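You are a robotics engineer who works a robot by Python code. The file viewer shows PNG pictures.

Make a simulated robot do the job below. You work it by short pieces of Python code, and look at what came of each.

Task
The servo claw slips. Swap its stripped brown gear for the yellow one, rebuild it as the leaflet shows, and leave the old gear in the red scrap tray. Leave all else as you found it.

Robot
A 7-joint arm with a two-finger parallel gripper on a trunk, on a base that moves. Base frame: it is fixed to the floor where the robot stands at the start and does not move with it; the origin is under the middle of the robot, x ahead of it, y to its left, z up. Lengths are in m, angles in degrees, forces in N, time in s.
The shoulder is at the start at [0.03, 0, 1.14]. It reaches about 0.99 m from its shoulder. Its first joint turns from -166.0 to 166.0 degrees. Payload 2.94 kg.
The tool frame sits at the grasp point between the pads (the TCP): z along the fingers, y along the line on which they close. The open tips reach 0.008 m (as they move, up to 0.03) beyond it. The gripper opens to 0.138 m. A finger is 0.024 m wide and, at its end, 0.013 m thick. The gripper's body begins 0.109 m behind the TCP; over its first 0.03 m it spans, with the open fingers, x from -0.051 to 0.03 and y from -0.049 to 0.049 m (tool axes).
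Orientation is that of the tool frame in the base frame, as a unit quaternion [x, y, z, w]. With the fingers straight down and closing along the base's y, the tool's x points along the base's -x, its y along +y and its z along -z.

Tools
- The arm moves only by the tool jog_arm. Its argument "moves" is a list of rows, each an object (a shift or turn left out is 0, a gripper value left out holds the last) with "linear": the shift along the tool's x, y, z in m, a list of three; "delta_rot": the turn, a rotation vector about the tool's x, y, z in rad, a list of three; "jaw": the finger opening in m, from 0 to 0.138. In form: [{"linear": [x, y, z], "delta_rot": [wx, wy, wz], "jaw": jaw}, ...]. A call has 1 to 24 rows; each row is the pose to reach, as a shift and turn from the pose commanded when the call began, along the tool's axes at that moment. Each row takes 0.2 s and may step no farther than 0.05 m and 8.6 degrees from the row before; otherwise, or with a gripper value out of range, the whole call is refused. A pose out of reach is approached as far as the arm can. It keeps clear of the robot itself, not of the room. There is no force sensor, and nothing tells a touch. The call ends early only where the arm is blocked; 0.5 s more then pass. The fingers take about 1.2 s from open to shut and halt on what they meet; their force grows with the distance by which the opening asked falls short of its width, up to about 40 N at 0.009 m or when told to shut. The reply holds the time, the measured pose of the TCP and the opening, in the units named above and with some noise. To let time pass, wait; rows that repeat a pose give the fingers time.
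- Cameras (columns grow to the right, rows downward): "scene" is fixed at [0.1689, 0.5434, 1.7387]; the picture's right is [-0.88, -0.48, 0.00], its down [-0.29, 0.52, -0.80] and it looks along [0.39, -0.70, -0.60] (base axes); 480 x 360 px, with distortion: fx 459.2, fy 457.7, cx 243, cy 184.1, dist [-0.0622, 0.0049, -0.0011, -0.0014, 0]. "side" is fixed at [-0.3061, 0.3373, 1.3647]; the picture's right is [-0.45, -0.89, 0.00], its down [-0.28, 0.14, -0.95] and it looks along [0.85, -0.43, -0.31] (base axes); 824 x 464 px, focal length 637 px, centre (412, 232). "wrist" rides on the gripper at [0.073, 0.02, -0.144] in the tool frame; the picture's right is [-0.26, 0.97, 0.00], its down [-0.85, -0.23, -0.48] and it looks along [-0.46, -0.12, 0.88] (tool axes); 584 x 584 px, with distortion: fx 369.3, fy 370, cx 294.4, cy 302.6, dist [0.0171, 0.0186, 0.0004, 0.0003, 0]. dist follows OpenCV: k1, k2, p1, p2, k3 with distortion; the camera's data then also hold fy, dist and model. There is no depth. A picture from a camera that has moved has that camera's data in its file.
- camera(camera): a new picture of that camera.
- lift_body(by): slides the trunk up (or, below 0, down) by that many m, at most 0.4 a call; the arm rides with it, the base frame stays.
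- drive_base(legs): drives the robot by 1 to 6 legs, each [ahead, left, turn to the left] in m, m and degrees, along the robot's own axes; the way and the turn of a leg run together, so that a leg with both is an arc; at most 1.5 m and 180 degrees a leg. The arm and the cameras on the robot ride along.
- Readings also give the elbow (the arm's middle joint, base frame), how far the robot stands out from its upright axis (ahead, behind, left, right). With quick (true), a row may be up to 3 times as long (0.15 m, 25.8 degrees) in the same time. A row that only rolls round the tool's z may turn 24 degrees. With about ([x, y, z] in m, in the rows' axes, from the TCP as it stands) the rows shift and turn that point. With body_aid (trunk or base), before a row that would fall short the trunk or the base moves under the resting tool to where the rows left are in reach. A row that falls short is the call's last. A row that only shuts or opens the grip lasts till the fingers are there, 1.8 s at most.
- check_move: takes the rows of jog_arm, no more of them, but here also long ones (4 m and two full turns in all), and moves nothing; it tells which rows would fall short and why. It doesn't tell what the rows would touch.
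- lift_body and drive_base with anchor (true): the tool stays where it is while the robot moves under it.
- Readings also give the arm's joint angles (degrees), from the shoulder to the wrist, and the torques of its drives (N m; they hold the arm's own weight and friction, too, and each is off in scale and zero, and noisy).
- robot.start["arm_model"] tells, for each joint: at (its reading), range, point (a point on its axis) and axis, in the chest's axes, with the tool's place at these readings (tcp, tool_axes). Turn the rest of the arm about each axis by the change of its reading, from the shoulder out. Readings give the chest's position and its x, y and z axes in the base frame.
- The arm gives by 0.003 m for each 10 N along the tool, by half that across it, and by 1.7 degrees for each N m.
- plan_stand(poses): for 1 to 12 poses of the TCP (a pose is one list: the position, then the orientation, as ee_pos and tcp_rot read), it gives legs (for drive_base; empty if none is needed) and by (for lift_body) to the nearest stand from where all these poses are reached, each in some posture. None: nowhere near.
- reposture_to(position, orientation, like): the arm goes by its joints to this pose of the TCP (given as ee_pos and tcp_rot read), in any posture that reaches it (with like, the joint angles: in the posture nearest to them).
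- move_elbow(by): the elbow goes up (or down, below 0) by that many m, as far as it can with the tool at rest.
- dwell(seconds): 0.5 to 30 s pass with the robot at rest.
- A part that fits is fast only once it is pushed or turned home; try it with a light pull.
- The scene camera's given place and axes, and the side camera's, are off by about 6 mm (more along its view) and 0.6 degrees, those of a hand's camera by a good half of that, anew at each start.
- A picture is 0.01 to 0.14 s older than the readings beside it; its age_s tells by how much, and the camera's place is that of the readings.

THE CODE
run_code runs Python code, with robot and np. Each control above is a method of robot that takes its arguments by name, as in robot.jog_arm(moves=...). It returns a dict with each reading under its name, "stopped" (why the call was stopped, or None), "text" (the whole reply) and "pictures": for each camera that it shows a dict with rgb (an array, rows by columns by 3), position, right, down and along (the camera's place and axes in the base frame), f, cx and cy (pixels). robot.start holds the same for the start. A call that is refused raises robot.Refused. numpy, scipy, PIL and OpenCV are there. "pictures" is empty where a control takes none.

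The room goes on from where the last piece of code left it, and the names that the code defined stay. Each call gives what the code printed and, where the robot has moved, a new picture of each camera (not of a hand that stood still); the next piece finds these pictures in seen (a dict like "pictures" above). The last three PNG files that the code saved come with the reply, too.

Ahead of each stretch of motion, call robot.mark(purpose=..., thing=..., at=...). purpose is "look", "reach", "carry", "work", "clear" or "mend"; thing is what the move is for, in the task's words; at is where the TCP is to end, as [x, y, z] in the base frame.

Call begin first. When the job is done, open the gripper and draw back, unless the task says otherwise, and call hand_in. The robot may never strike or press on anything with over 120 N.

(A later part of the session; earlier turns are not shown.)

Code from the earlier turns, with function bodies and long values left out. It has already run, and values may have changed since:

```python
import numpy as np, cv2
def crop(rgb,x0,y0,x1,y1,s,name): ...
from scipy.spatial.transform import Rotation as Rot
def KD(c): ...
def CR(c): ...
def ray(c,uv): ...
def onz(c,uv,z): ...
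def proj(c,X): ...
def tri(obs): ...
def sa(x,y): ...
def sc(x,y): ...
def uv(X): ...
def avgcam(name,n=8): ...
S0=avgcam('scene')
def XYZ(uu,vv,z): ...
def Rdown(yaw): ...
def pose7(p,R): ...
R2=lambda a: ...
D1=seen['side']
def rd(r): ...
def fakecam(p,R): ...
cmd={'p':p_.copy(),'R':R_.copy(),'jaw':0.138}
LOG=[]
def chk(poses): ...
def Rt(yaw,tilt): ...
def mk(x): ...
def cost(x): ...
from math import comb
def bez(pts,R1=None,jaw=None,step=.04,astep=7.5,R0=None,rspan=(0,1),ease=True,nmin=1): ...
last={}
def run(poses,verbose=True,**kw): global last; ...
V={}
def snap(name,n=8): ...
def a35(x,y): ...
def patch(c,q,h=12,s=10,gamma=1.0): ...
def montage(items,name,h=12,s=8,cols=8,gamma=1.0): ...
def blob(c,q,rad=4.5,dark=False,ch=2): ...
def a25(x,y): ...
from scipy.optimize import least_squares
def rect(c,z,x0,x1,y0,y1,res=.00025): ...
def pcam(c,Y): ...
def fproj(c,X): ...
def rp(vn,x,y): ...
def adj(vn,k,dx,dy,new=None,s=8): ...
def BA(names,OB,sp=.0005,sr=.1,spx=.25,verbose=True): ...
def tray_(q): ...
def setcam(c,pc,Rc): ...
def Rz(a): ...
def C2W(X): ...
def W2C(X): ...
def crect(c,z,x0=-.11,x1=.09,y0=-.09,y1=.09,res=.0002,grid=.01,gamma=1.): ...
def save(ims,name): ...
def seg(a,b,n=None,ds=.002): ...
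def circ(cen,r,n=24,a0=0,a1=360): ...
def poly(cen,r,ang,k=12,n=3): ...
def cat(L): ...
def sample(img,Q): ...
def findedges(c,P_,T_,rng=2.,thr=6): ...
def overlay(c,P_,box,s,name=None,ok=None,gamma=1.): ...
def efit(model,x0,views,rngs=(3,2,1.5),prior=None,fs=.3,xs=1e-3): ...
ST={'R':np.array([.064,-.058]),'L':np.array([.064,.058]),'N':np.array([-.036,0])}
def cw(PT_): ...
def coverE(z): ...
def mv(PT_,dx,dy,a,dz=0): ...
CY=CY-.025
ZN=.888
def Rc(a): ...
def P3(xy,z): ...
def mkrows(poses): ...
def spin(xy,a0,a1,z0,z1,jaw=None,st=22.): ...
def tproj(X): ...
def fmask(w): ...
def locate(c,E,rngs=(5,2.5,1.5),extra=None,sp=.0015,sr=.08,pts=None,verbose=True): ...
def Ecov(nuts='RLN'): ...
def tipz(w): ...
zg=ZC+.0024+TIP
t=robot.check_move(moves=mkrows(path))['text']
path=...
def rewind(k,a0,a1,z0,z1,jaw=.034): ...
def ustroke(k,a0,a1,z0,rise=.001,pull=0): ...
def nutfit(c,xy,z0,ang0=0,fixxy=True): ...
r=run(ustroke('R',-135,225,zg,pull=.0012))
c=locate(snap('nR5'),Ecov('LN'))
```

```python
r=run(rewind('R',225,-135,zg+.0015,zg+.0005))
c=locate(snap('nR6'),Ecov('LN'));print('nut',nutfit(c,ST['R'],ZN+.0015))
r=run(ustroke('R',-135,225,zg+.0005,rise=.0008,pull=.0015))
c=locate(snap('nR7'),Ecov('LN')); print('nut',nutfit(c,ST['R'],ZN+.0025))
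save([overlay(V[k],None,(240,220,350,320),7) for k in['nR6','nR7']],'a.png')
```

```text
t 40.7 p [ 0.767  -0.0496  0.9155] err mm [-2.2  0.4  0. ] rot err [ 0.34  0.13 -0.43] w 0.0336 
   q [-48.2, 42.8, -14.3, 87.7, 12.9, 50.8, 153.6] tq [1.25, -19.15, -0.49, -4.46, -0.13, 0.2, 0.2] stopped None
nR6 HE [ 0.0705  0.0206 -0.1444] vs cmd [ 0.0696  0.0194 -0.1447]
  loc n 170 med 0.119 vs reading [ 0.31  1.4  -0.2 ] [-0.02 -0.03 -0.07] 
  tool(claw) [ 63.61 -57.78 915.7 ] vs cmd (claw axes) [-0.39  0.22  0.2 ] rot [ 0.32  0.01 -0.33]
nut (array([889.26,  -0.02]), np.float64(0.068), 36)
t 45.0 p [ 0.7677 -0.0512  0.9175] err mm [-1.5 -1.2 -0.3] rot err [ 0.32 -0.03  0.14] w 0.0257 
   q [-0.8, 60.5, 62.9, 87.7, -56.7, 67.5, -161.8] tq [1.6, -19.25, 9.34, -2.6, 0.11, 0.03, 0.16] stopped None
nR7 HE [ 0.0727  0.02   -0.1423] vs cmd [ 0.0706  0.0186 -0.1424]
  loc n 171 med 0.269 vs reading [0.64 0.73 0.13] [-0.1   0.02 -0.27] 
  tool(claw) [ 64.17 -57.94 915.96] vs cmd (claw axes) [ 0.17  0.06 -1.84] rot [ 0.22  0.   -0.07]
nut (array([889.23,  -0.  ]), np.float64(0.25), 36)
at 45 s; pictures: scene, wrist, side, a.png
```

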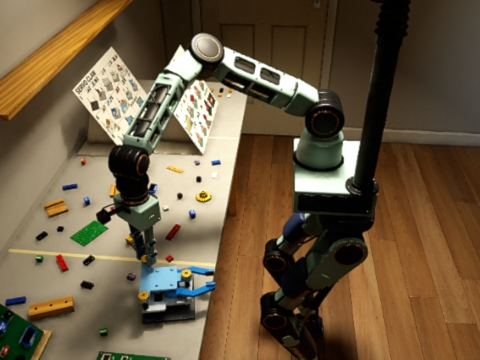

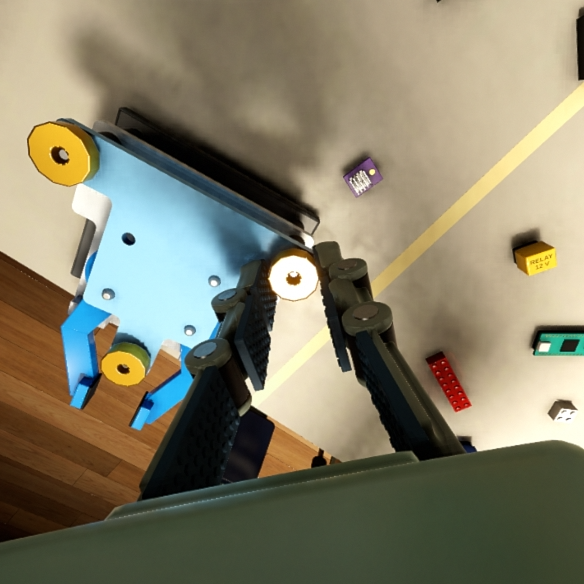

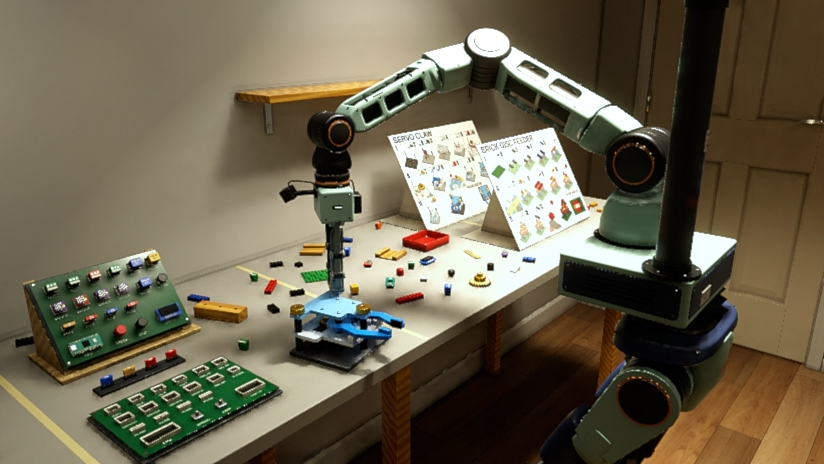

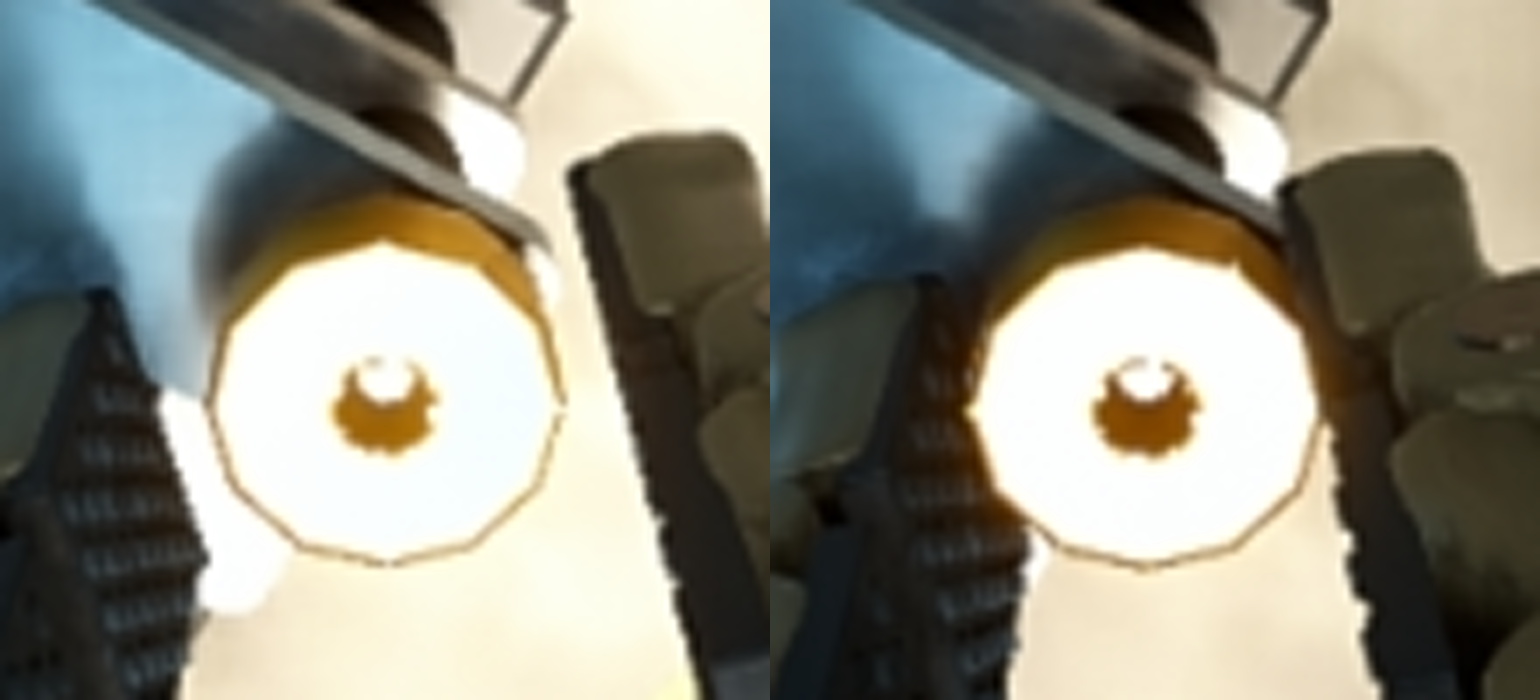

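```python
for k in ['nR1','nR3','nR5','nR6','nR7']:
    print(k); cc=locate(dict(V[k]),Ecov('LN'),sr=2,sp=.005); print('   nut',nutfit(cc,ST['R'],ZN+.002),nutfit(cc,ST['R'],ZN+.002,fixxy=False))
c=V['nR7']
overlay(c,c['E'][0],(20,90,340,400),4,'a.png',c['ok'])
D7=avgcam('side')
save([overlay(k,None,(280,270,410,380),6) for k in[D1,D7]],'b.png')
```

```text
nR1
  loc n 173 med 0.12 vs reading [ 0.07  0.78 -0.5 ] [-0.46 -0.37 -0.01] 
  tool(claw) [ 64.38 -57.27 914.6 ] vs cmd (claw axes) [ 0.38  0.73 -0.4 ] rot [-0.61 -0.15 -0.04]
   nut (array([888.23,  -0.07]), np.float64(0.194), 36) (array([889.29,   0.56,  64.3 , -57.55]), np.float64(0.08), 36)
nR3
  loc n 179 med 0.159 vs reading [0.05 1.16 0.  ] [-0.82 -0.39  0.04] 
  tool(claw) [ 64.75 -56.84 915.64] vs cmd (claw axes) [0.75 1.16 0.14] rot [-0.96  0.24  0.3 ]
   nut (array([888.64,  -0.06]), np.float64(0.37), 36) (array([890.33,   0.24,  64.51, -57.27]), np.float64(0.089), 36)
nR5
  loc n 162 med 0.131 vs reading [-0.03  1.42  0.82] [-0.27 -0.29 -0.21] 
  tool(claw) [ 64.19 -57.76 916.06] vs cmd (claw axes) [ 0.19  0.24 -1.14] rot [-0.51  0.05 -0.25]
   nut (array([889.98,   0.1 ]), np.float64(0.085), 36) (array([890.93,   0.03,  64.32, -57.68]), np.float64(0.09), 36)
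nR6
  loc n 170 med 0.124 vs reading [0.13 1.84 0.85] [-0.44 -0.48  0.02] 
  tool(claw) [ 63.72 -57.32 916.75] vs cmd (claw axes) [-0.28  0.68  1.25] rot [-0.28 -0.12 -0.25]
   nut (array([889.85,  -0.45]), np.float64(0.153), 36) (array([890.2 ,   0.07,  64.11, -57.82]), np.float64(0.102), 36)
nR7
  loc n 176 med 0.158 vs reading [ 0.26  1.44 -0.27] [-1.28  0.27 -0.3 ] 
  tool(claw) [ 64.26 -57.14 915.57] vs cmd (claw axes) [ 0.26  0.86 -2.23] rot [-0.61  0.88 -0.1 ]
   nut (array([889.06,  -0.52]), np.float64(0.778), 32) (array([890.94,   0.3 ,  64.38, -56.86]), np.float64(0.096), 36)
at 45 s; pictures: a.png, b.png
```

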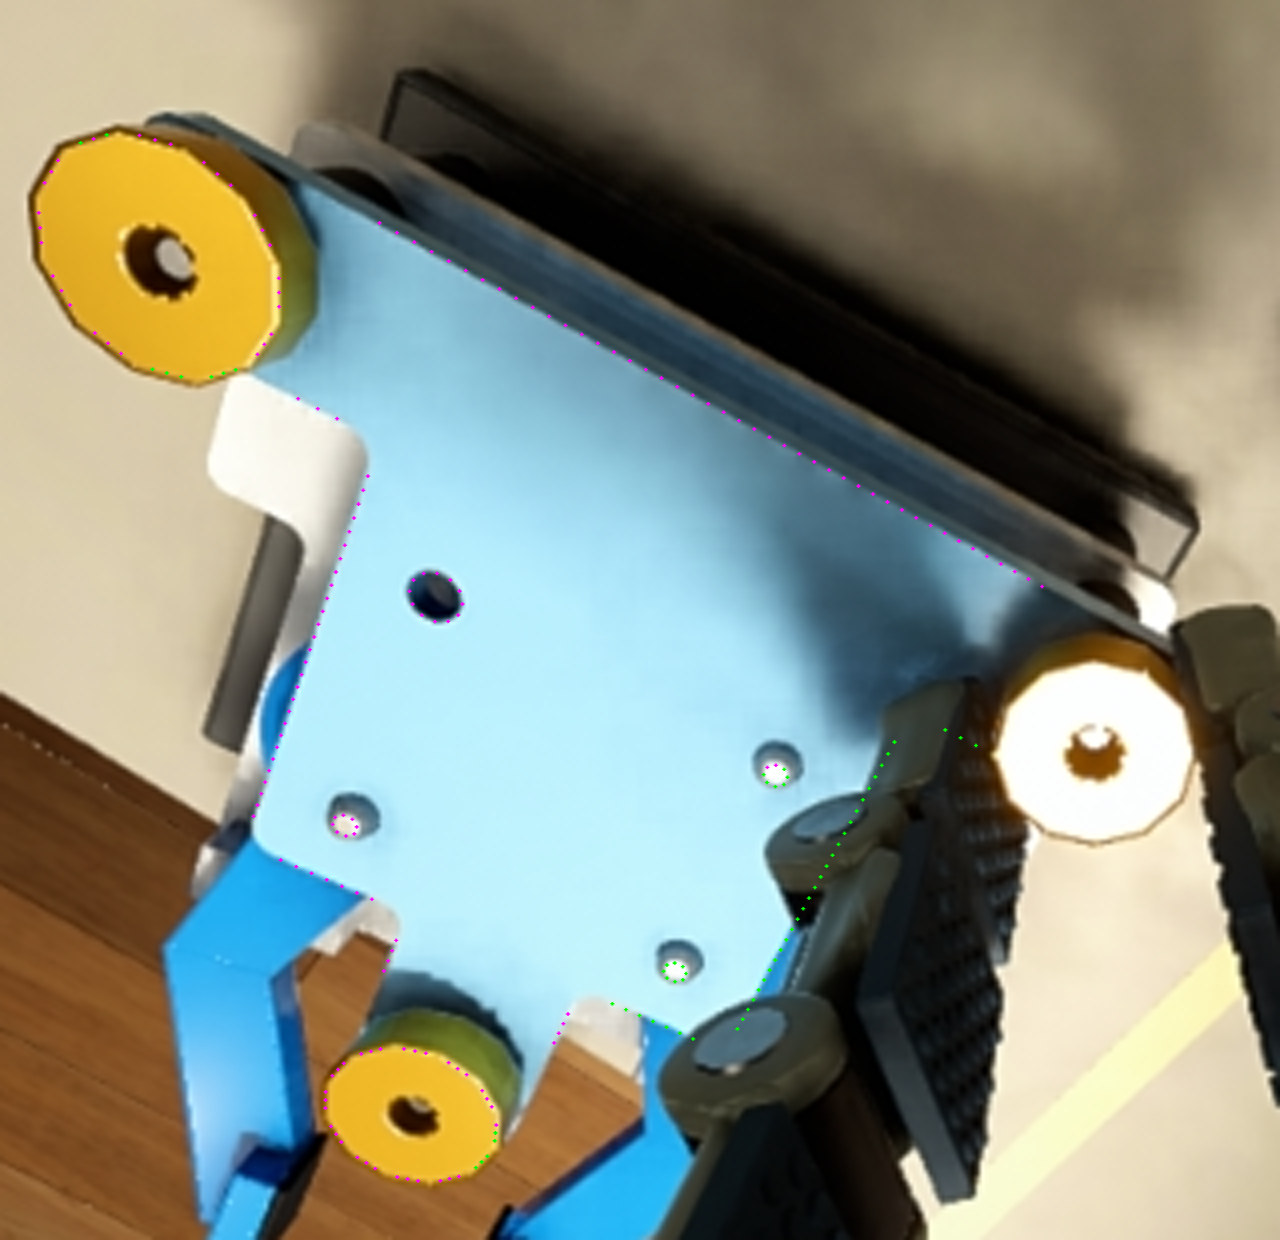

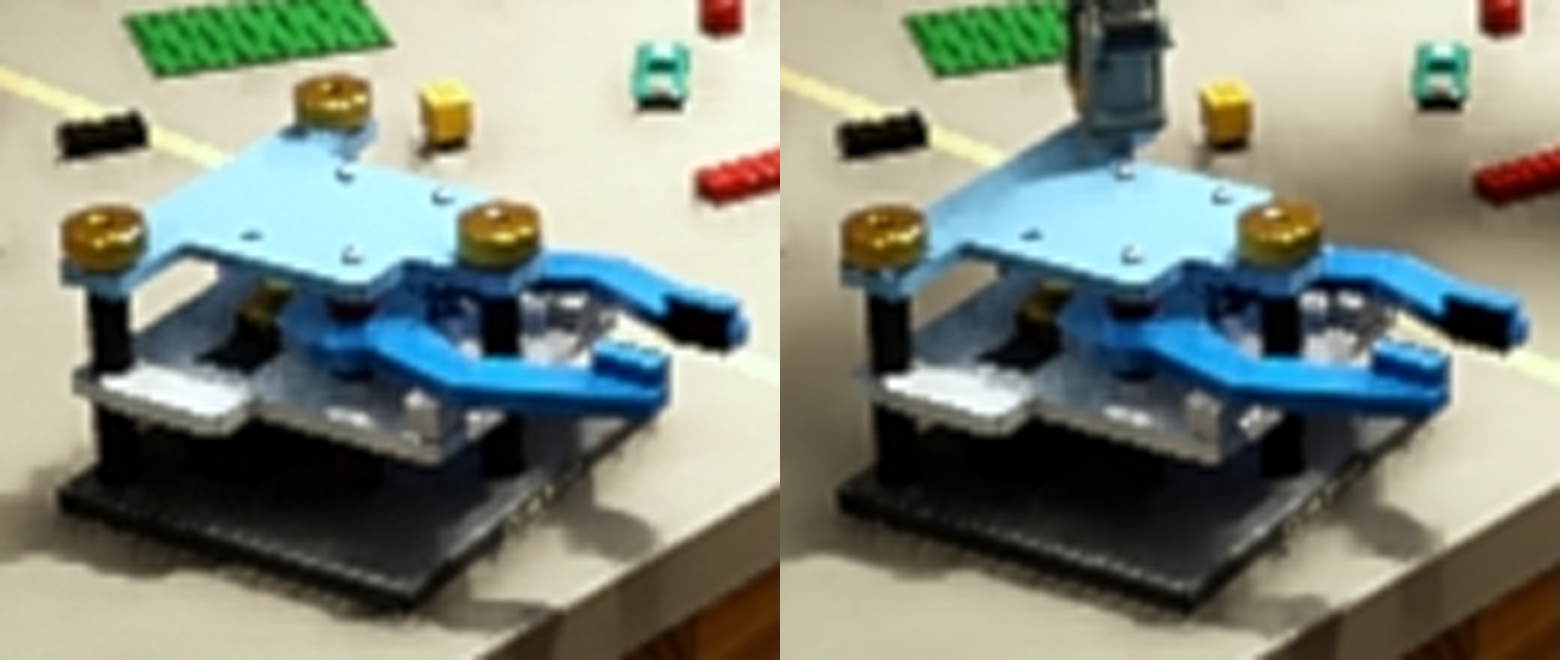

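```python
AM=robot.start['arm_model']
def fk(q,chest=None,axes=None):
    R=np.eye(3);t=np.zeros(3);pts=[];ax=[];Ts=[]
    for i in range(7):
        p=R@np.array(AM['point'][i])+t; a=R@np.array(AM['axis'][i]); a/=np.linalg.norm(a); pts.append(p); ax.append(a)
        Ri=Rot.from_rotvec(a*np.radians(q[i]-AM['at'][i])).as_matrix(); R=Ri@R; t=Ri@(t-p)+p; Ts.append((R.copy(),t.copy()))
    return np.array(pts),np.array(ax),Ts,R@np.array(AM['tcp'])+t,R@np.array(AM['tool_axes']).T
MP=[(2,np.array(AM['point'][3])),(3,np.array(AM['point'][4])),(4,np.array(AM['point'][5])),(6,np.array(AM['tcp'])+[0,0,.16]),(6,np.array(AM['tcp'])+[-.07,.02,.15])]
def greg(q):
    pts,ax,Ts,tcp,Rt_=fk(q); A=np.zeros((7,len(MP)))
    for k,(l,p) in enumerate(MP):
        X=Ts[l][0]@p+Ts[l][1]
        for i in range(l+1): A[i,k]=ax[i]@np.cross(X-pts[i],[0,0,9.81])
    return A
RS=[robot.start]+[l['r'] for l in LOG]
for i,r_ in enumerate(RS): print(i,r_['time_s'],r_['width'],r_['joint torques'])
FREE=[0,1,2,3,4,5,10,12]
def gfit(FREE):
    global GM
    A=[greg(RS[i]['joint angles']) for i in FREE]; Y=[np.array(RS[i]['joint torques']) for i in FREE]
    sg=np.array([.4,.4,.3,.2,.08,.08,.04])
    def f(x): return np.r_[np.concatenate([((1+x[5:12])*(a@x[:5])+x[12:]-y)/sg for a,y in zip(A,Y)]),x[5:12]/.05,x[:5]/5]
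    s=least_squares(f,np.r_[np.ones(5),np.zeros(14)]); GM=s.x
    return np.array([(1+GM[5:12])*(a@GM[:5])+GM[12:]-y for a,y in zip(A,Y)])
print(gfit(FREE)); print(GM)
def force(r_,tip=.03):
    q=r_['joint angles']; pts,ax,Ts,tcp,Rt_=fk(q); X=tcp+Rt_[:,2]*tip
    d=(np.array(r_['joint torques'])-GM[12:])/(1+GM[5:12])-greg(q)@GM[:5]
    J=np.c_[np.cross(ax,X-pts),ax]; sg=np.array([.4,.45,.3,.2,.08,.08,.04])
    w=np.linalg.lstsq(np.r_[-J/sg[:,None],np.c_[np.zeros((3,3)),np.diag([1/.1,1/.1,1/.5])]],np.r_[d/sg,0,0,0],rcond=None)[0]
    M=Rz(CY).T@np.array(r_['chest axes']).T
    return np.round(M@w[:3],1),np.round(M@w[3:],2)
for i,r_ in enumerate(RS): print(i,r_['time_s'],*force(r_))
```

```text
0 0.0 0.1379 [1.77, -13.53, 1.19, -4.85, -0.02, 0.34, 0.22]
1 9.4 0.1379 [2.26, -23.54, 1.99, -6.62, -0.04, -0.7, 0.25]
2 13.0 0.1379 [1.79, -14.22, 1.69, -3.93, 0.07, 0.37, 0.22]
3 15.6 0.1379 [1.73, -19.69, 3.08, -4.71, 0.06, 0.23, 0.16]
4 18.0 0.0844 [1.09, -18.84, 1.04, -4.96, -0.09, 0.32, 0.16]
5 20.3 0.0444 [1.21, -18.85, -0.16, -5.23, -0.08, 0.17, 0.2]
6 21.4 0.0376 [2.8, -15.44, -0.72, -3.13, -0.42, -0.06, 0.21]
7 22.8 0.026 [2.21, -22.46, -1.61, -7.36, -0.37, -0.29, 0.18]
8 23.6 0.026 [1.74, -23.67, -1.29, -7.68, -0.42, -0.35, 0.07]
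9 27.5 0.026 [3.29, -22.57, 8.74, -4.82, -1.1, 0.22, 0.18]
10 32.1 0.0341 [1.35, -19.9, -0.62, -4.22, -0.01, 0.21, 0.19]
11 36.4 0.0261 [0.99, -20.13, 8.29, -3.85, -0.32, 0.26, 0.23]
12 40.7 0.0336 [1.25, -19.15, -0.49, -4.46, -0.13, 0.2, 0.2]
13 45.0 0.0257 [1.6, -19.25, 9.34, -2.6, 0.11, 0.03, 0.16]
[[-0.2137  0.0563  0.1597 -0.0422 -0.0267 -0.0409 -0.0186]
 [-0.7037  0.0143  0.019   0.0039 -0.0563  0.0042 -0.0594]
 [-0.2337 -0.0315  0.1133  0.0628 -0.1014 -0.0663 -0.0188]
 [-0.1737  0.4903 -0.3191 -0.1813 -0.064   0.0614  0.0414]
 [ 0.4663 -0.4373  0.2174  0.0253  0.09   -0.0567  0.0413]
 [ 0.3463 -0.4543 -0.1099  0.4766  0.0625  0.0653  0.0014]
 [ 0.2063  0.5206  0.0108 -0.2898 -0.0176  0.0161  0.0115]
 [ 0.3063 -0.1583 -0.0911 -0.0553  0.1134  0.0169  0.0012]]
[ 1.586   1.2997  0.1232  1.7038  0.0541 -0.     -0.0017  0.002   0.0006 -0.003   0.0038 -0.001   1.5563 -0.2017  1.0032  2.1985 -0.0302  0.264   0.2014]
0 0.0 [ 0.1 -0.1 -0.1] [-0.    0.02  0.02]
1 9.4 [0.2 0.2 0. ] [-0.05  0.04  0.04]
2 13.0 [ 0.2 -0.1 -0.4] [-0.04 -0.01  0.03]
3 15.6 [ 0.2 -0.2 -0. ] [-0.03  0.02 -0.04]
4 18.0 [-0.   0.1  0.2] [ 0.04 -0.   -0.05]
5 20.3 [-0.4 -0.3 -0.2] [ 0.07 -0.01 -0.01]
6 21.4 [-1.6  1.   6.7] [ 0.03 -0.02  0.  ]
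7 22.8 [-2.2  0.3 -6.2] [ 0.06 -0.03 -0.03]
8 23.6 [-2.3  0.3 -7.4] [ 0.04  0.   -0.14]
9 27.5 [-3.3  1.8 -6.2] [-0.01  0.02 -0.02]
10 32.1 [0.2 0.  0. ] [-0.02  0.04 -0.01]
11 36.4 [-1.3  0.4 -3.3] [ 0.04 -0.06  0.04]
12 40.7 [-0.   0.   0.3] [ 0.05  0.02 -0.01]
13 45.0 [ 0.2 -0.6 -2.4] [-0.04 -0.02 -0.03]
at 45 s; pictures: none, as the robot has not moved
```

```python
def run(poses,verbose=True,**kw):
    global last
    nch=int(np.ceil(len(poses)/24)); sz=int(np.ceil(len(poses)/nch))
    for i in range(0,len(poses),sz):
        ch=poses[i:i+sz]
        r=robot.jog_arm(moves=mkrows(ch),**kw); last=r
        cmd['p'],cmd['R']=np.array(ch[-1][0],float),ch[-1][1].copy()
        for c_ in ch:
            if c_[2] is not None: cmd['jaw']=c_[2]
        p,R=rd(r); F_,M_=force(r)
        LOG.append(dict(cp=cmd['p'].copy(),cR=cmd['R'].copy(),p=p,R=R,r={k:v_ for k,v_ in r.items() if k!='pictures'}))
        if verbose or r['stopped']:
            print('#%d t'%len(LOG),r['time_s'],'cmd',np.round(W2C(cmd['p'])*1000,1),'err',np.round((p-cmd['p'])@Rz(CY)*1000,1),'rerr',np.round(Rot.from_matrix(R@cmd['R'].T).as_rotvec(degrees=True)@Rz(CY),2),'w',r['width'],'F',F_,'M',M_,'q3,7',r['joint angles'][2],r['joint angles'][6],r['stopped'] or '')
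        if r['stopped']:
            print(r['text']); raise RuntimeError('stopped')
    return r
def up(dz,jaw=None,n=1): return [(cmd['p']+np.array([0,0,dz*(i+1)/n]),cmd['R'].copy(),jaw) for i in range(n)]
r=run(up(.0015))
c=locate(snap('nR8'),Ecov('LN'))
save([overlay(V[k],None,(240,220,350,320),7) for k in['nR7','nR8']],'a.png')
```

```text
#14 t 45.2 cmd [ 64.  -58.  919.3] err [-1.9 -0.1 -1.8] rerr [ 0.24 -0.09  0.05] w 0.0257 F [-0.4 -1.8 -5.7] M [ 0.04 -0.02  0.09] q3,7 62.8 -161.8 
nR8 HE [ 0.0727  0.0198 -0.1424] vs cmd [ 0.0707  0.0187 -0.1409]
  loc n 160 med 0.141 vs reading [0.57 0.33 0.33] [-0.02 -0.02 -0.06] 
  tool(claw) [ 63.91 -58.22 916.22] vs cmd (claw axes) [-0.09 -0.22 -3.08] rot [ 0.24 -0.04  0.07]
at 45 s; pictures: scene, wrist, side, a.png
```

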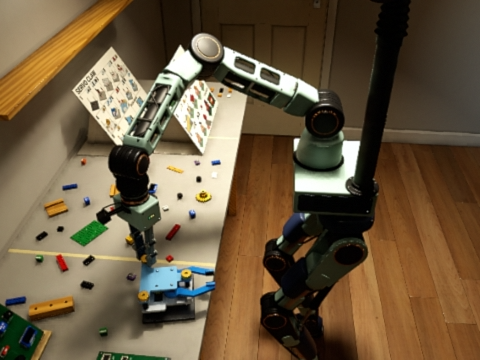

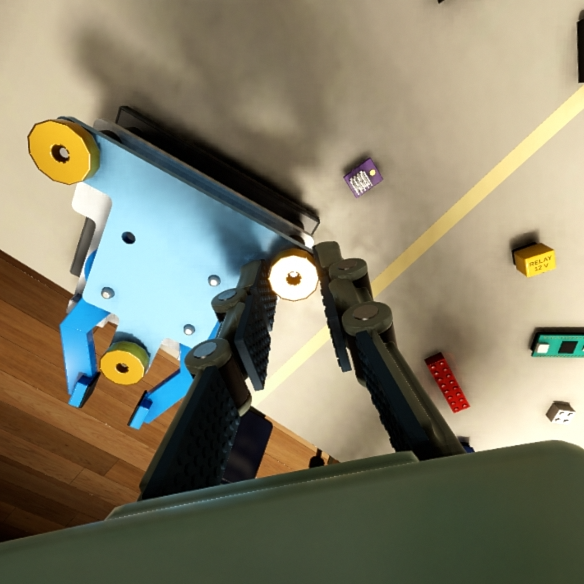

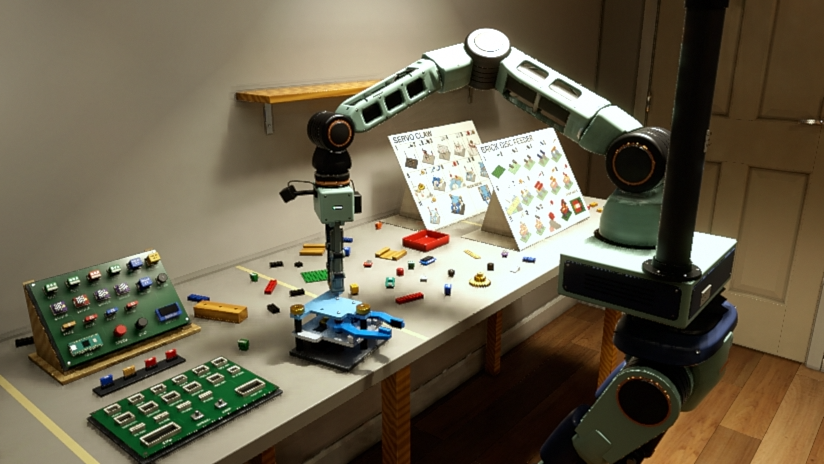

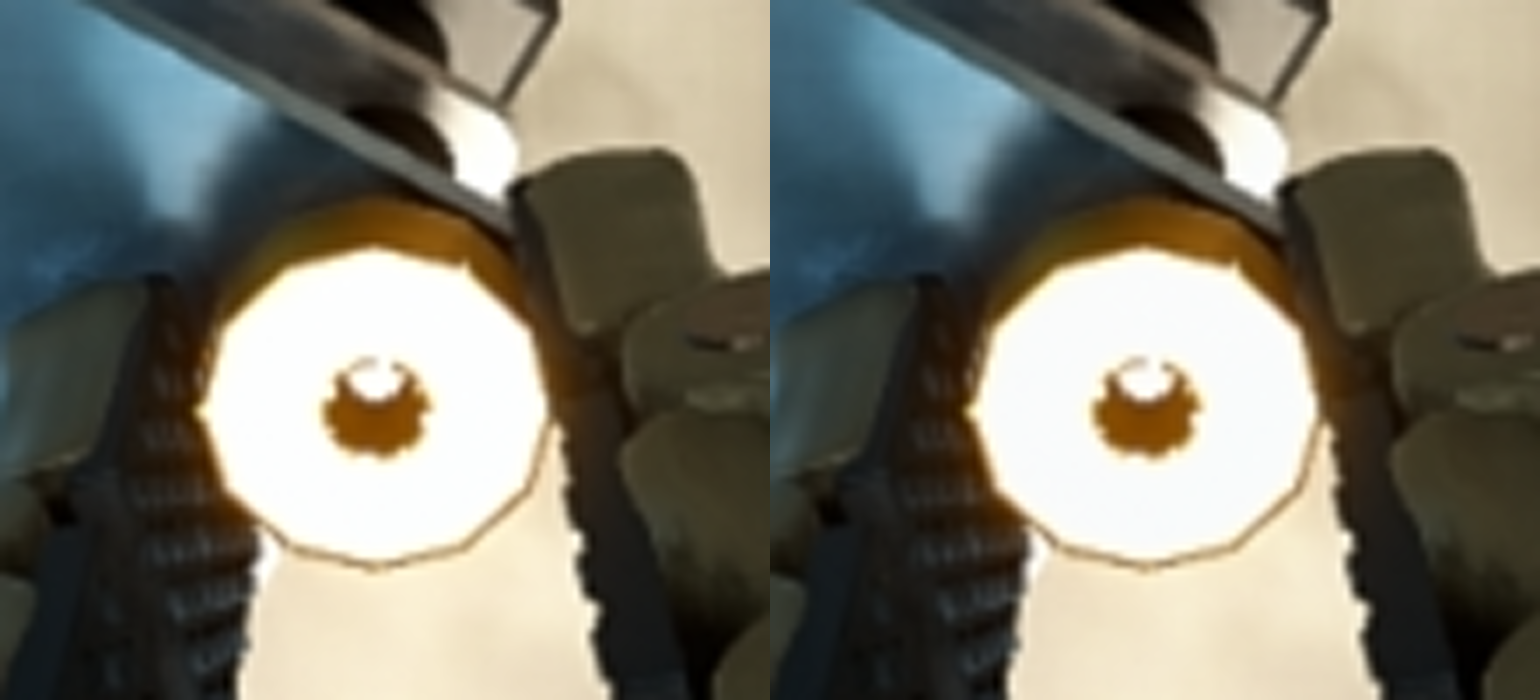

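```python
r=run(rewind('R',225,-135,zg+.003,zg+.0013))
r=run(ustroke('R',-135,225,zg+.0013,rise=.001,pull=.0025))
c=locate(snap('nR9'),Ecov('LN')); print('nut',nutfit(c,ST['R'],ZN+.003))
save([overlay(V[k],None,(240,220,350,320),7) for k in['nR8','nR9']],'a.png')
```

```text
#15 t 49.1 cmd [ 64.  -58.  916.3] err [-1.8 -0.1 -0.6] rerr [ 0.33  0.15 -0.27] w 0.0338 F [ 0.1 -0.1  0.9] M [ 0.04  0.04 -0.01] q3,7 -13.4 153.9 
#16 t 53.3 cmd [ 64.  -58.  919.8] err [-0.5  0.5 -2.5] rerr [-0.01  0.11 -0.11] w 0.0258 F [-1.4 -0.4 -7.6] M [ 0.01 -0.06 -0.04] q3,7 63.0 -161.5 
nR9 HE [ 0.07    0.0202 -0.1436] vs cmd [ 0.0702  0.0198 -0.141 ]
  loc n 161 med 0.133 vs reading [-0.1   1.98 -0.47] [-0.01 -0.01 -0.06] 
  tool(claw) [ 64.14 -58.07 916.39] vs cmd (claw axes) [ 0.14 -0.07 -3.41] rot [-0.05  0.12 -0.18]
nut (array([891.57,  -0.18]), np.float64(0.095), 36)
at 53 s; pictures: scene, wrist, side, a.png
```

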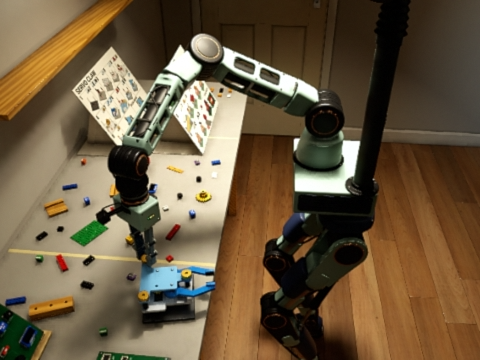

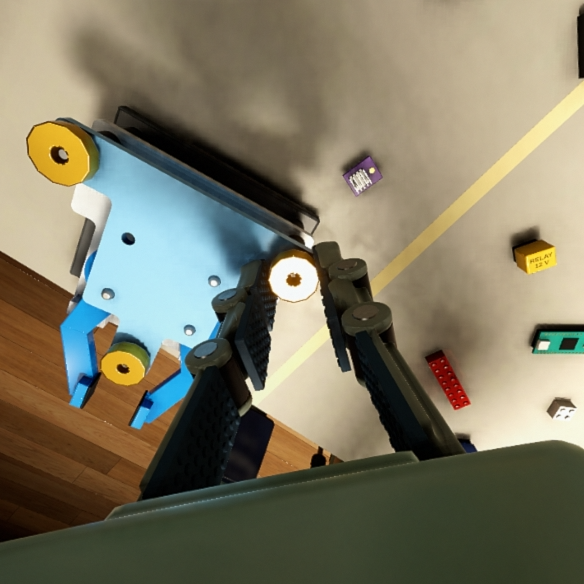

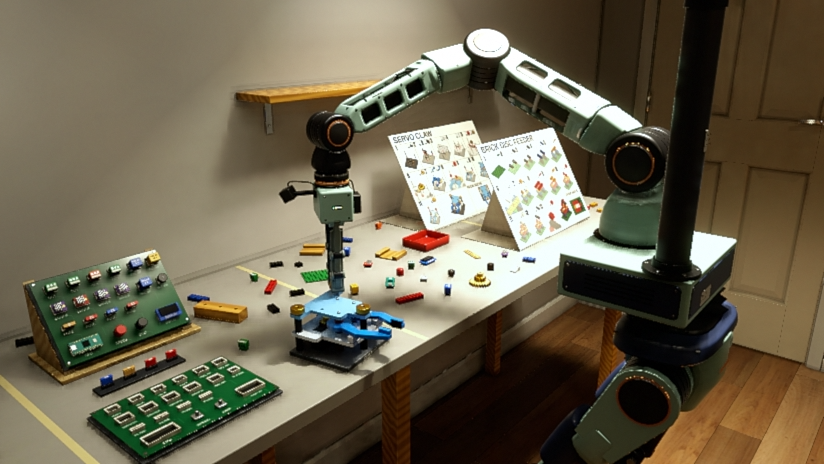

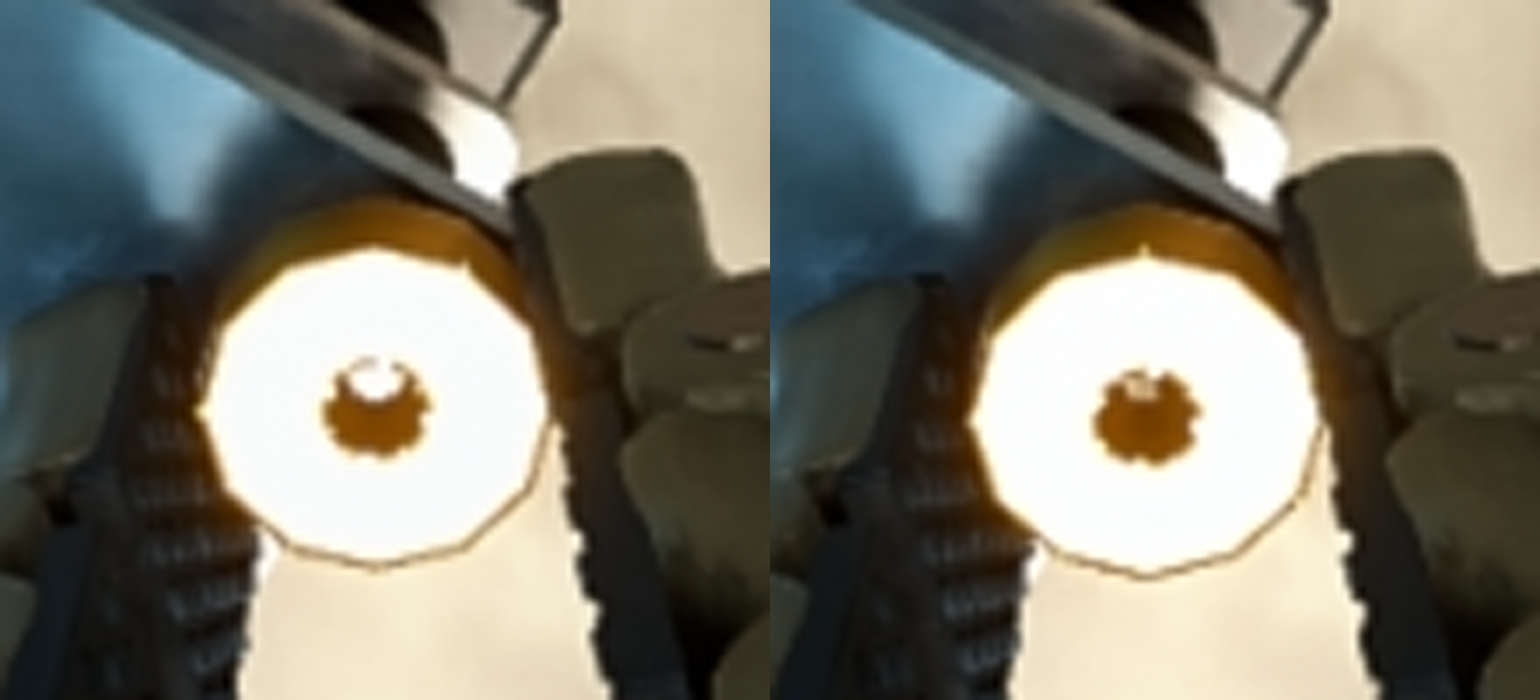

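```python
turn=4
while turn<7:
    z0=zg+(turn-2)*.001+.0003
    r=run(rewind('R',225,-135,cmd['p'][2]-.0015,z0),verbose=False)
    r=run(ustroke('R',-135,225,z0,rise=.001,pull=.0022)); turn+=1
    c=locate(snap('nR_t%d'%turn,4),Ecov('LN')); print(turn,'nut',nutfit(c,ST['R'],ZN+.001*turn))
    if force(r)[0][2]>-2.5: break
overlay(c,None,(240,220,350,320),7,'a.png');
```

```text
#18 t 61.4 cmd [ 64.  -58.  920.5] err [-2.7 -1.1  1.7] rerr [ 0.    0.   -0.11] w 0.026 F [ 0.2  0.4 -1.1] M [-0.02 -0.04  0.03] q3,7 63.2 -161.8 
nR_t5 HE [ 0.0742  0.02   -0.1432] vs cmd [ 0.0715  0.0191 -0.1449]
  loc n 162 med 0.136 vs reading [ 0.14  1.   -0.39] [-0.02 -0.02 -0.06] 
  tool(claw) [ 64.45 -57.51 920.97] vs cmd (claw axes) [0.45 0.49 0.47] rot [-0.02  0.05 -0.09]
5 nut (array([895.42,  -0.43]), np.float64(0.259), 36)
at 61 s; pictures: scene, wrist, side, a.png
```

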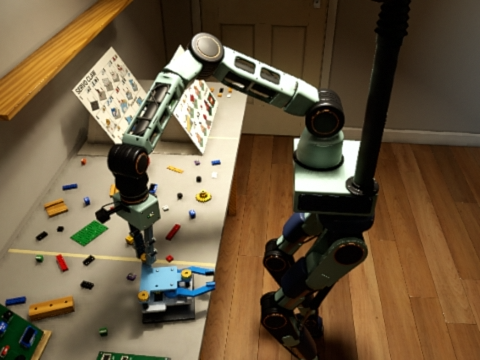

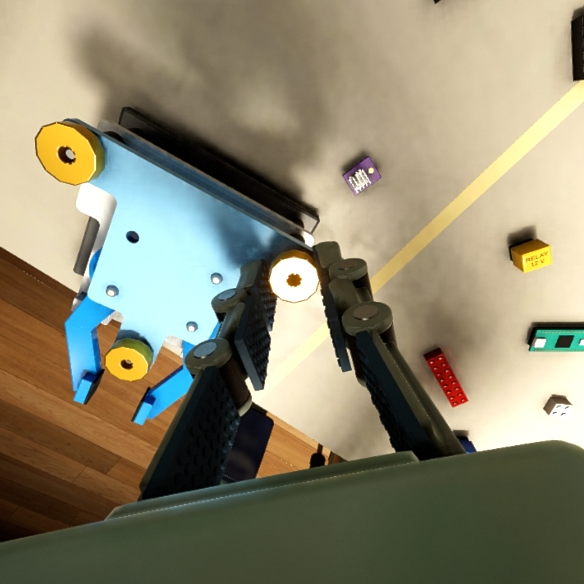

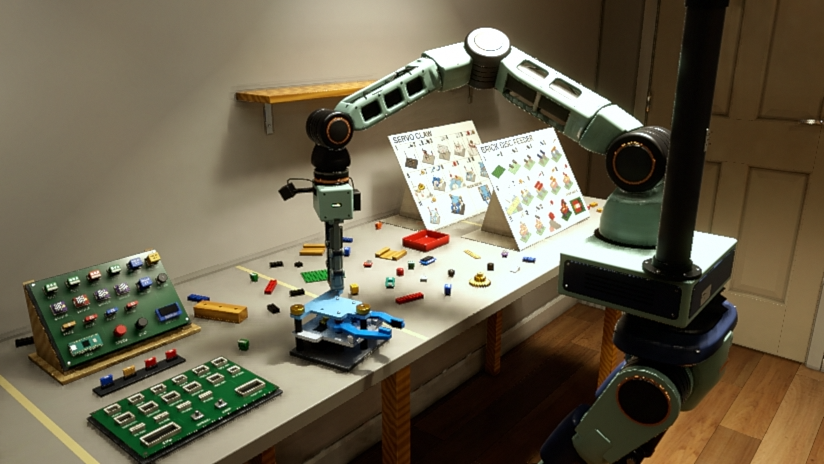

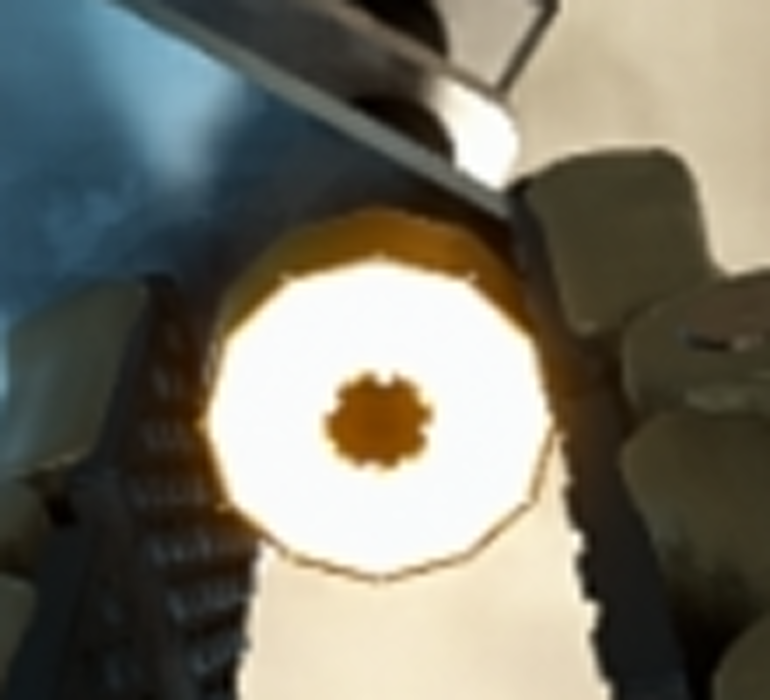

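```python
ZT=.7935
def mosaic(cs,z,x0,x1,y0,y1,res,grid=.05):
    xs=np.arange(x1,x0,-res); ys=np.arange(y1,y0,-res); X,Y=np.meshgrid(xs,ys,indexing='ij')
    Pw=C2W(np.stack([X.ravel(),Y.ravel(),np.full(X.size,z)],1)); out=np.zeros(X.shape+(3,),np.uint8)
    for c in cs:
        q=fproj(c,Pw).reshape(X.shape+(2,)).astype(np.float32); h,w=c['rgb'].shape[:2]
        im=cv2.remap(c['rgb'],q[...,0],q[...,1],cv2.INTER_CUBIC)
        ok=(q[...,0]>1)&(q[...,0]<w-2)&(q[...,1]>1)&(q[...,1]<h-2)
        if 'w' in c: ok&=cv2.remap(fmask(c['w']),q[...,0],q[...,1],cv2.INTER_NEAREST)==0
        out[ok]=im[ok]
    for gx in np.arange(np.ceil(x0/grid-1e-6),x1/grid+1e-6)*grid:
        cv2.putText(out,str(int(round(gx*1000))),(0,int((x1-gx)/res)+4),0,.45,(255,0,255),1)
        for gy in np.arange(np.ceil(y0/grid-1e-6),y1/grid+1e-6)*grid: cv2.drawMarker(out,(int(round((y1-gy)/res)),int(round((x1-gx)/res))),(255,0,255),cv2.MARKER_CROSS,6,1)
    for gy in np.arange(np.ceil(y0/grid-1e-6),y1/grid+1e-6)*grid: cv2.putText(out,str(int(round(gy*1000))),(int((y1-gy)/res)-12,12),0,.45,(255,0,255),1)
    return out
save(mosaic([S0,V['gear1'],V['claw3'],V['claw2'],V['claw1']],ZT,-.2,.36,-.70,.25,.0006),'a.png')
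print(W2C(np.array(r['chest position'])))
```

```text
[-0.4618 -0.31    1.1405]
at 61 s; pictures: a.png
```

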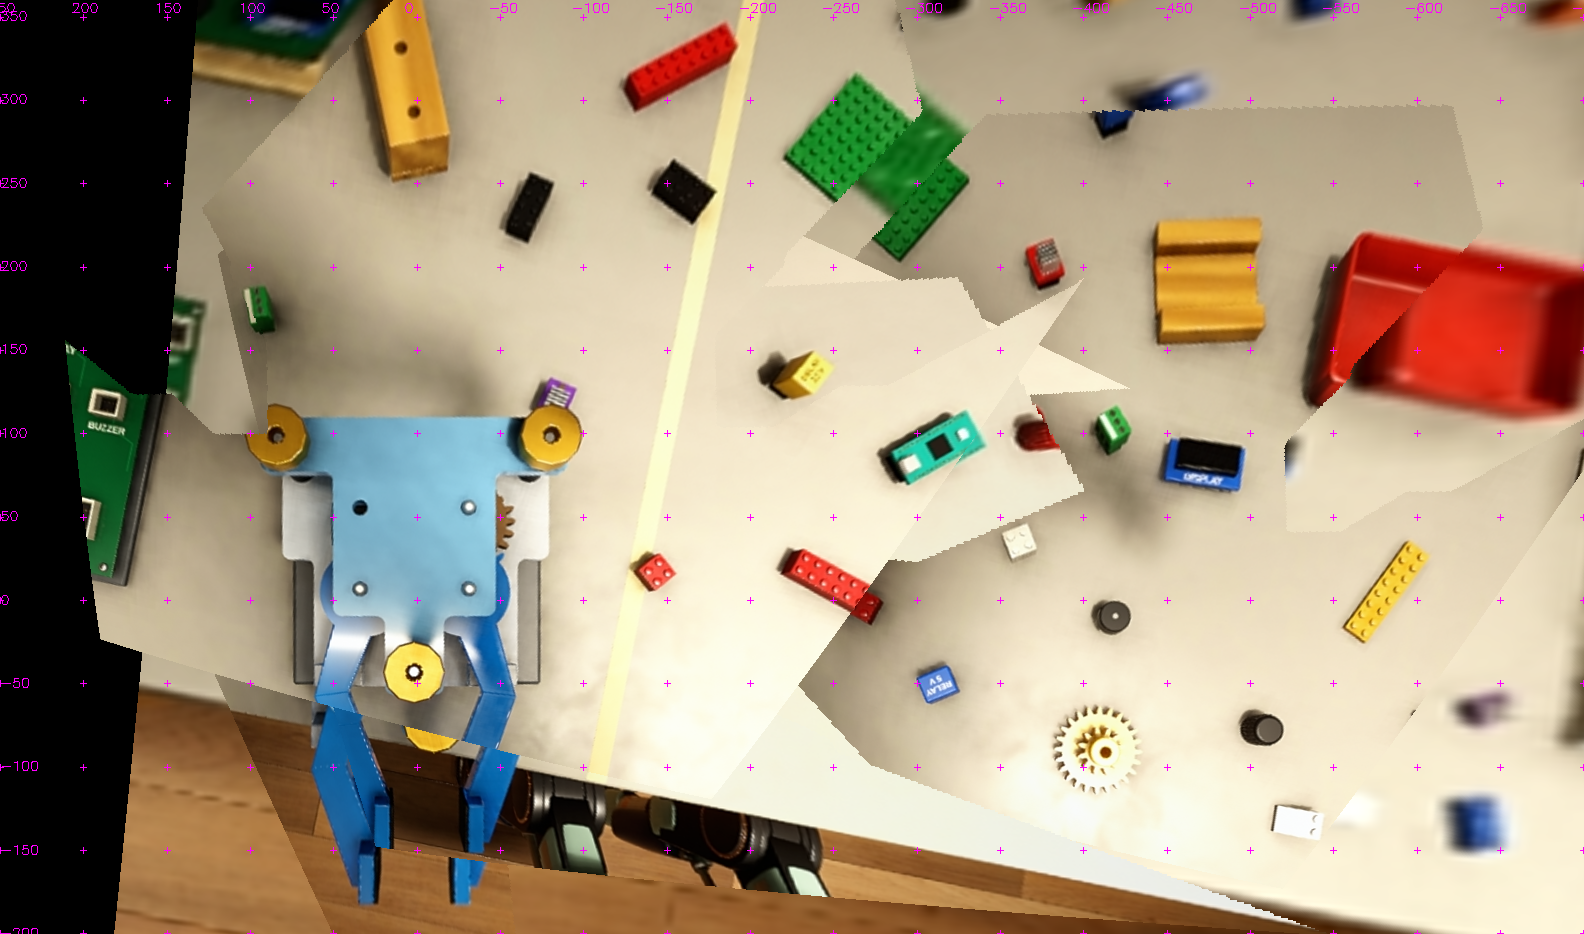

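```python
def tape(x): # y0, slope, halfwidth, z
    L=[]
    for s in(1,-1):
        for xa,xb in[(-.06,0),(.035,.21)]:
            L.append(seg((xa,x[0]+x[1]*100*xa+s*x[2],x[3]),(xb,x[0]+x[1]*100*xb+s*x[2],x[3]),ds=.004))
    return cw(cat(L))
out=efit(tape,[-.1285,-.00195,.006,.7935],[V[k] for k in['claw1','claw2','claw3','nR3','nR5']],rngs=(4,2,1.5)); print(out[0]*1000,out[1:])
TAPE=out[0]
overlay(V['claw1'],tape(out[0])[0],(60,0,300,480),2,'a.png');
```

```text
Traceback (most recent call last):
  File "code34", line 8, in <module>
    out=efit(tape,[-.1285,-.00195,.006,.7935],[V[k] for k in['claw1','claw2','claw3','nR3','nR5']],rngs=(4,2,1.5)); print(out[0]*1000,out[1:])
  File "code20", line 43, in efit
    s=least_squares(f,x,loss='cauchy',f_scale=fs,x_scale=xs); x=s.x
  File "code20", line 40, in f
    res=[(((fproj(c,P_)-e[0])*e[1]).sum(1))[e[2]] for c,e in zip(views,E)]
            ~~~~~~~~~~~^~~~~
ValueError: operands could not be broadcast together with shapes (188,2) (118,2)
at 61 s; pictures: none, as the robot has not moved
```

```python
def tape(x):
    L=[]
    for s in(1,-1):
        for xa,xb,n in[(-.06,0,15),(.035,.21,40)]:
            L.append(seg((xa,x[0]+x[1]*100*xa+s*x[2],x[3]),(xb,x[0]+x[1]*100*xb+s*x[2],x[3]),n))
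    return cw(cat(L))
out=efit(tape,[-.1285,-.00195,.006,.7935],[V[k] for k in['claw1','claw2','claw3','nR3','nR5']],rngs=(4,2,1.5),xs=[1e-3,1e-5,1e-3,1e-3]); print(out[0]*1000,out[1:])
TAPE=out[0]
save([overlay(V['claw1'],tape(out[0])[0],(60,0,300,400),2),overlay(V['nR5'],tape(out[0])[0],(230,50,584,450),2)],'a.png');
```

```text
[-128.9947   -1.9981    6.0768  794.5374] (np.float64(0.12296803118555963), 437)
at 61 s; pictures: a.png
```

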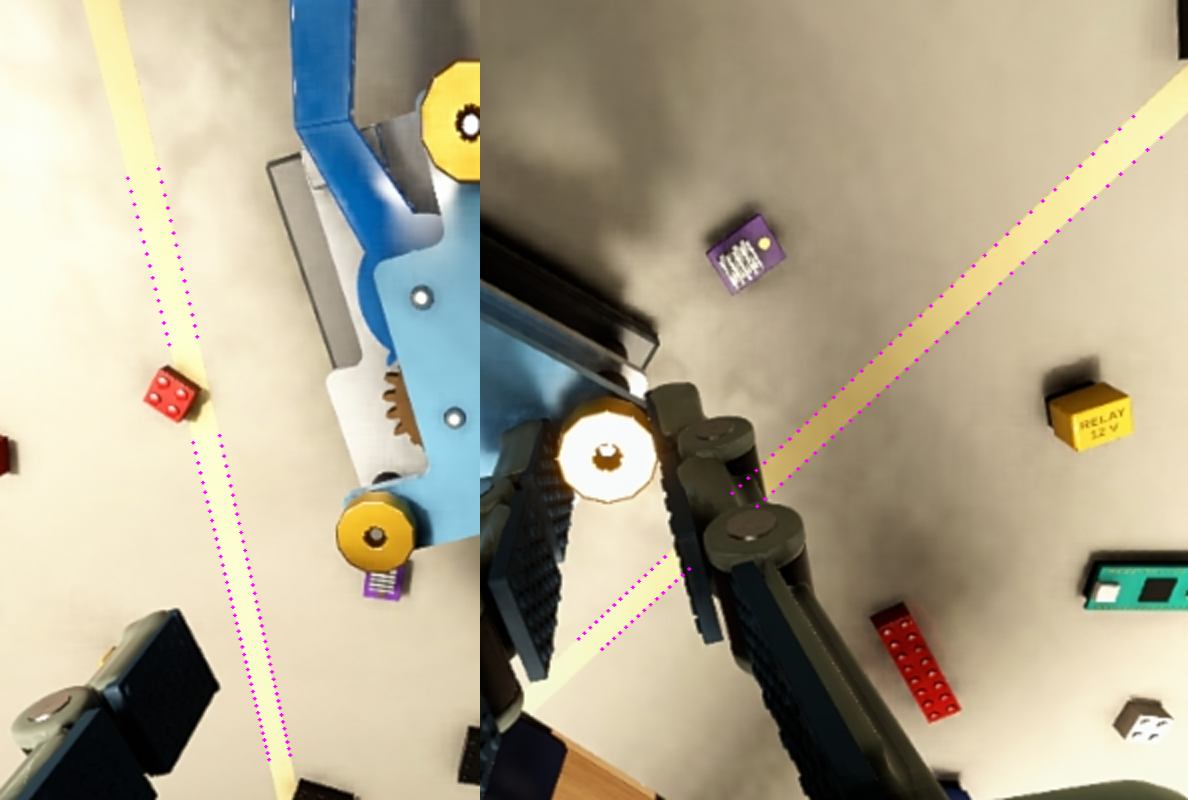

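```python
ZT=.7942
def bezy(pts,a0,a1,jaw=None,step=.035,astep=8.2,rspan=(0,1),nmin=1,e=.5,jspan=None):
    """Bezier in the claw frame, with yaw a0->a1 (claw frame)"""
    pts=np.array(pts,float); n=len(pts)-1; ts=np.linspace(0,1,600)
    B=sum(comb(n,i)*((1-ts)**(n-i)*ts**i)[:,None]*pts[i] for i in range(n+1))
    s=np.r_[0,np.cumsum(np.linalg.norm(np.diff(B,axis=0),axis=1))]; L=s[-1]
    for N in range(nmin,200):
        t=np.arange(0,N+1)/N; f=(1-e)*t+e*(3*t**2-2*t**3) if N>2 else t
        g=np.clip((t-rspan[0])/(rspan[1]-rspan[0]),0,1)
        if np.diff(f).max()*L<=step and np.diff(g).max()*abs(a1-a0)<=astep: break
    return [(C2W([np.interp(fi*L,s,B[:,k]) for k in range(3)]),Rc(a0+(a1-a0)*gi),jaw if (jspan is None or ti>=jspan) else None) for fi,gi,ti in zip(f[1:],g[1:],t[1:])]
def here(): return W2C(cmd['p'])
def gpts(w):
    t=.036;h=w/2
    L=[(x,s*y,z) for s in(1,-1) for x in(-.012,0,.012) for y in(h,h+.013) for z in(t,t-.015,t-.03)]
    L+=[(x,s*(h+.024),z) for s in(1,-1) for x in(-.015,.015) for z in(t-.035,t-.055,t-.075,t-.1)]+[(x,y,-.105) for x in(-.051,.03) for y in(-.05,.05)]+[(.11,.04,-.125),(.11,0,-.125),(0,0,.037)]
    return np.array(L)
def clr(path,w,box=((-.112,.08),(-.072,.072),(0,.892))):
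    out=[]
    for p,R,j in path:
        X=W2C(p+gpts(w)@R.T); lo=np.array([b[0] for b in box]);hi=np.array([b[1] for b in box])
        out.append(np.linalg.norm(np.maximum(0,np.maximum(lo-X,X-hi)),axis=1).min())
    return np.round(np.array(out)*1000).astype(int)
NS={'R':np.array([-.050,-.150]),'N':np.array([-.055,-.200]),'L':np.array([-.060,-.250])}
h=here(); zs=ZT+.0373
path=up(.006)+bezy([h+[0,0,.006],h+[0,0,.045],[*NS['R'],.985],[*NS['R'],.90],[*NS['R'],zs]],225,45,rspan=(0,.92))
print(len(path),clr(path,.026))
robot.mark(purpose='carry',thing='rear right brass nut',at=[float(a) for a in P3(NS['R'],zs)])
r=run(path); c=snap('setR')
overlay(c,None,(200,180,400,340),5,'a.png');
```

```text
25 [ 0  3  9 14 18 22 26 27 27 27 26 28 31 37 45 51 56 57 54 50 47 44 41 41 41]
#19 t 64.5 cmd [ -19.8 -125.6  941.6] err [-2.2 -0.2 -0.2] rerr [ 0.17 -0.32 -0.15] w 0.026 F [ 0.4 -0.3 -1.7] M [ 0.01 -0.03 -0.04] q3,7 51.0 -71.6 
#20 t 67.4 cmd [ -50.  -150.   831.5] err [-1.2 -0.8  1.1] rerr [0.   0.   0.14] w 0.026 F [ 0.2  0.3 -0.5] M [-0.01  0.05  0.03] q3,7 22.2 4.7 
setR HE [ 0.0724  0.0202 -0.1426] vs cmd [ 0.0738  0.0202 -0.1437]
at 67 s; pictures: scene, wrist, side, a.png
```

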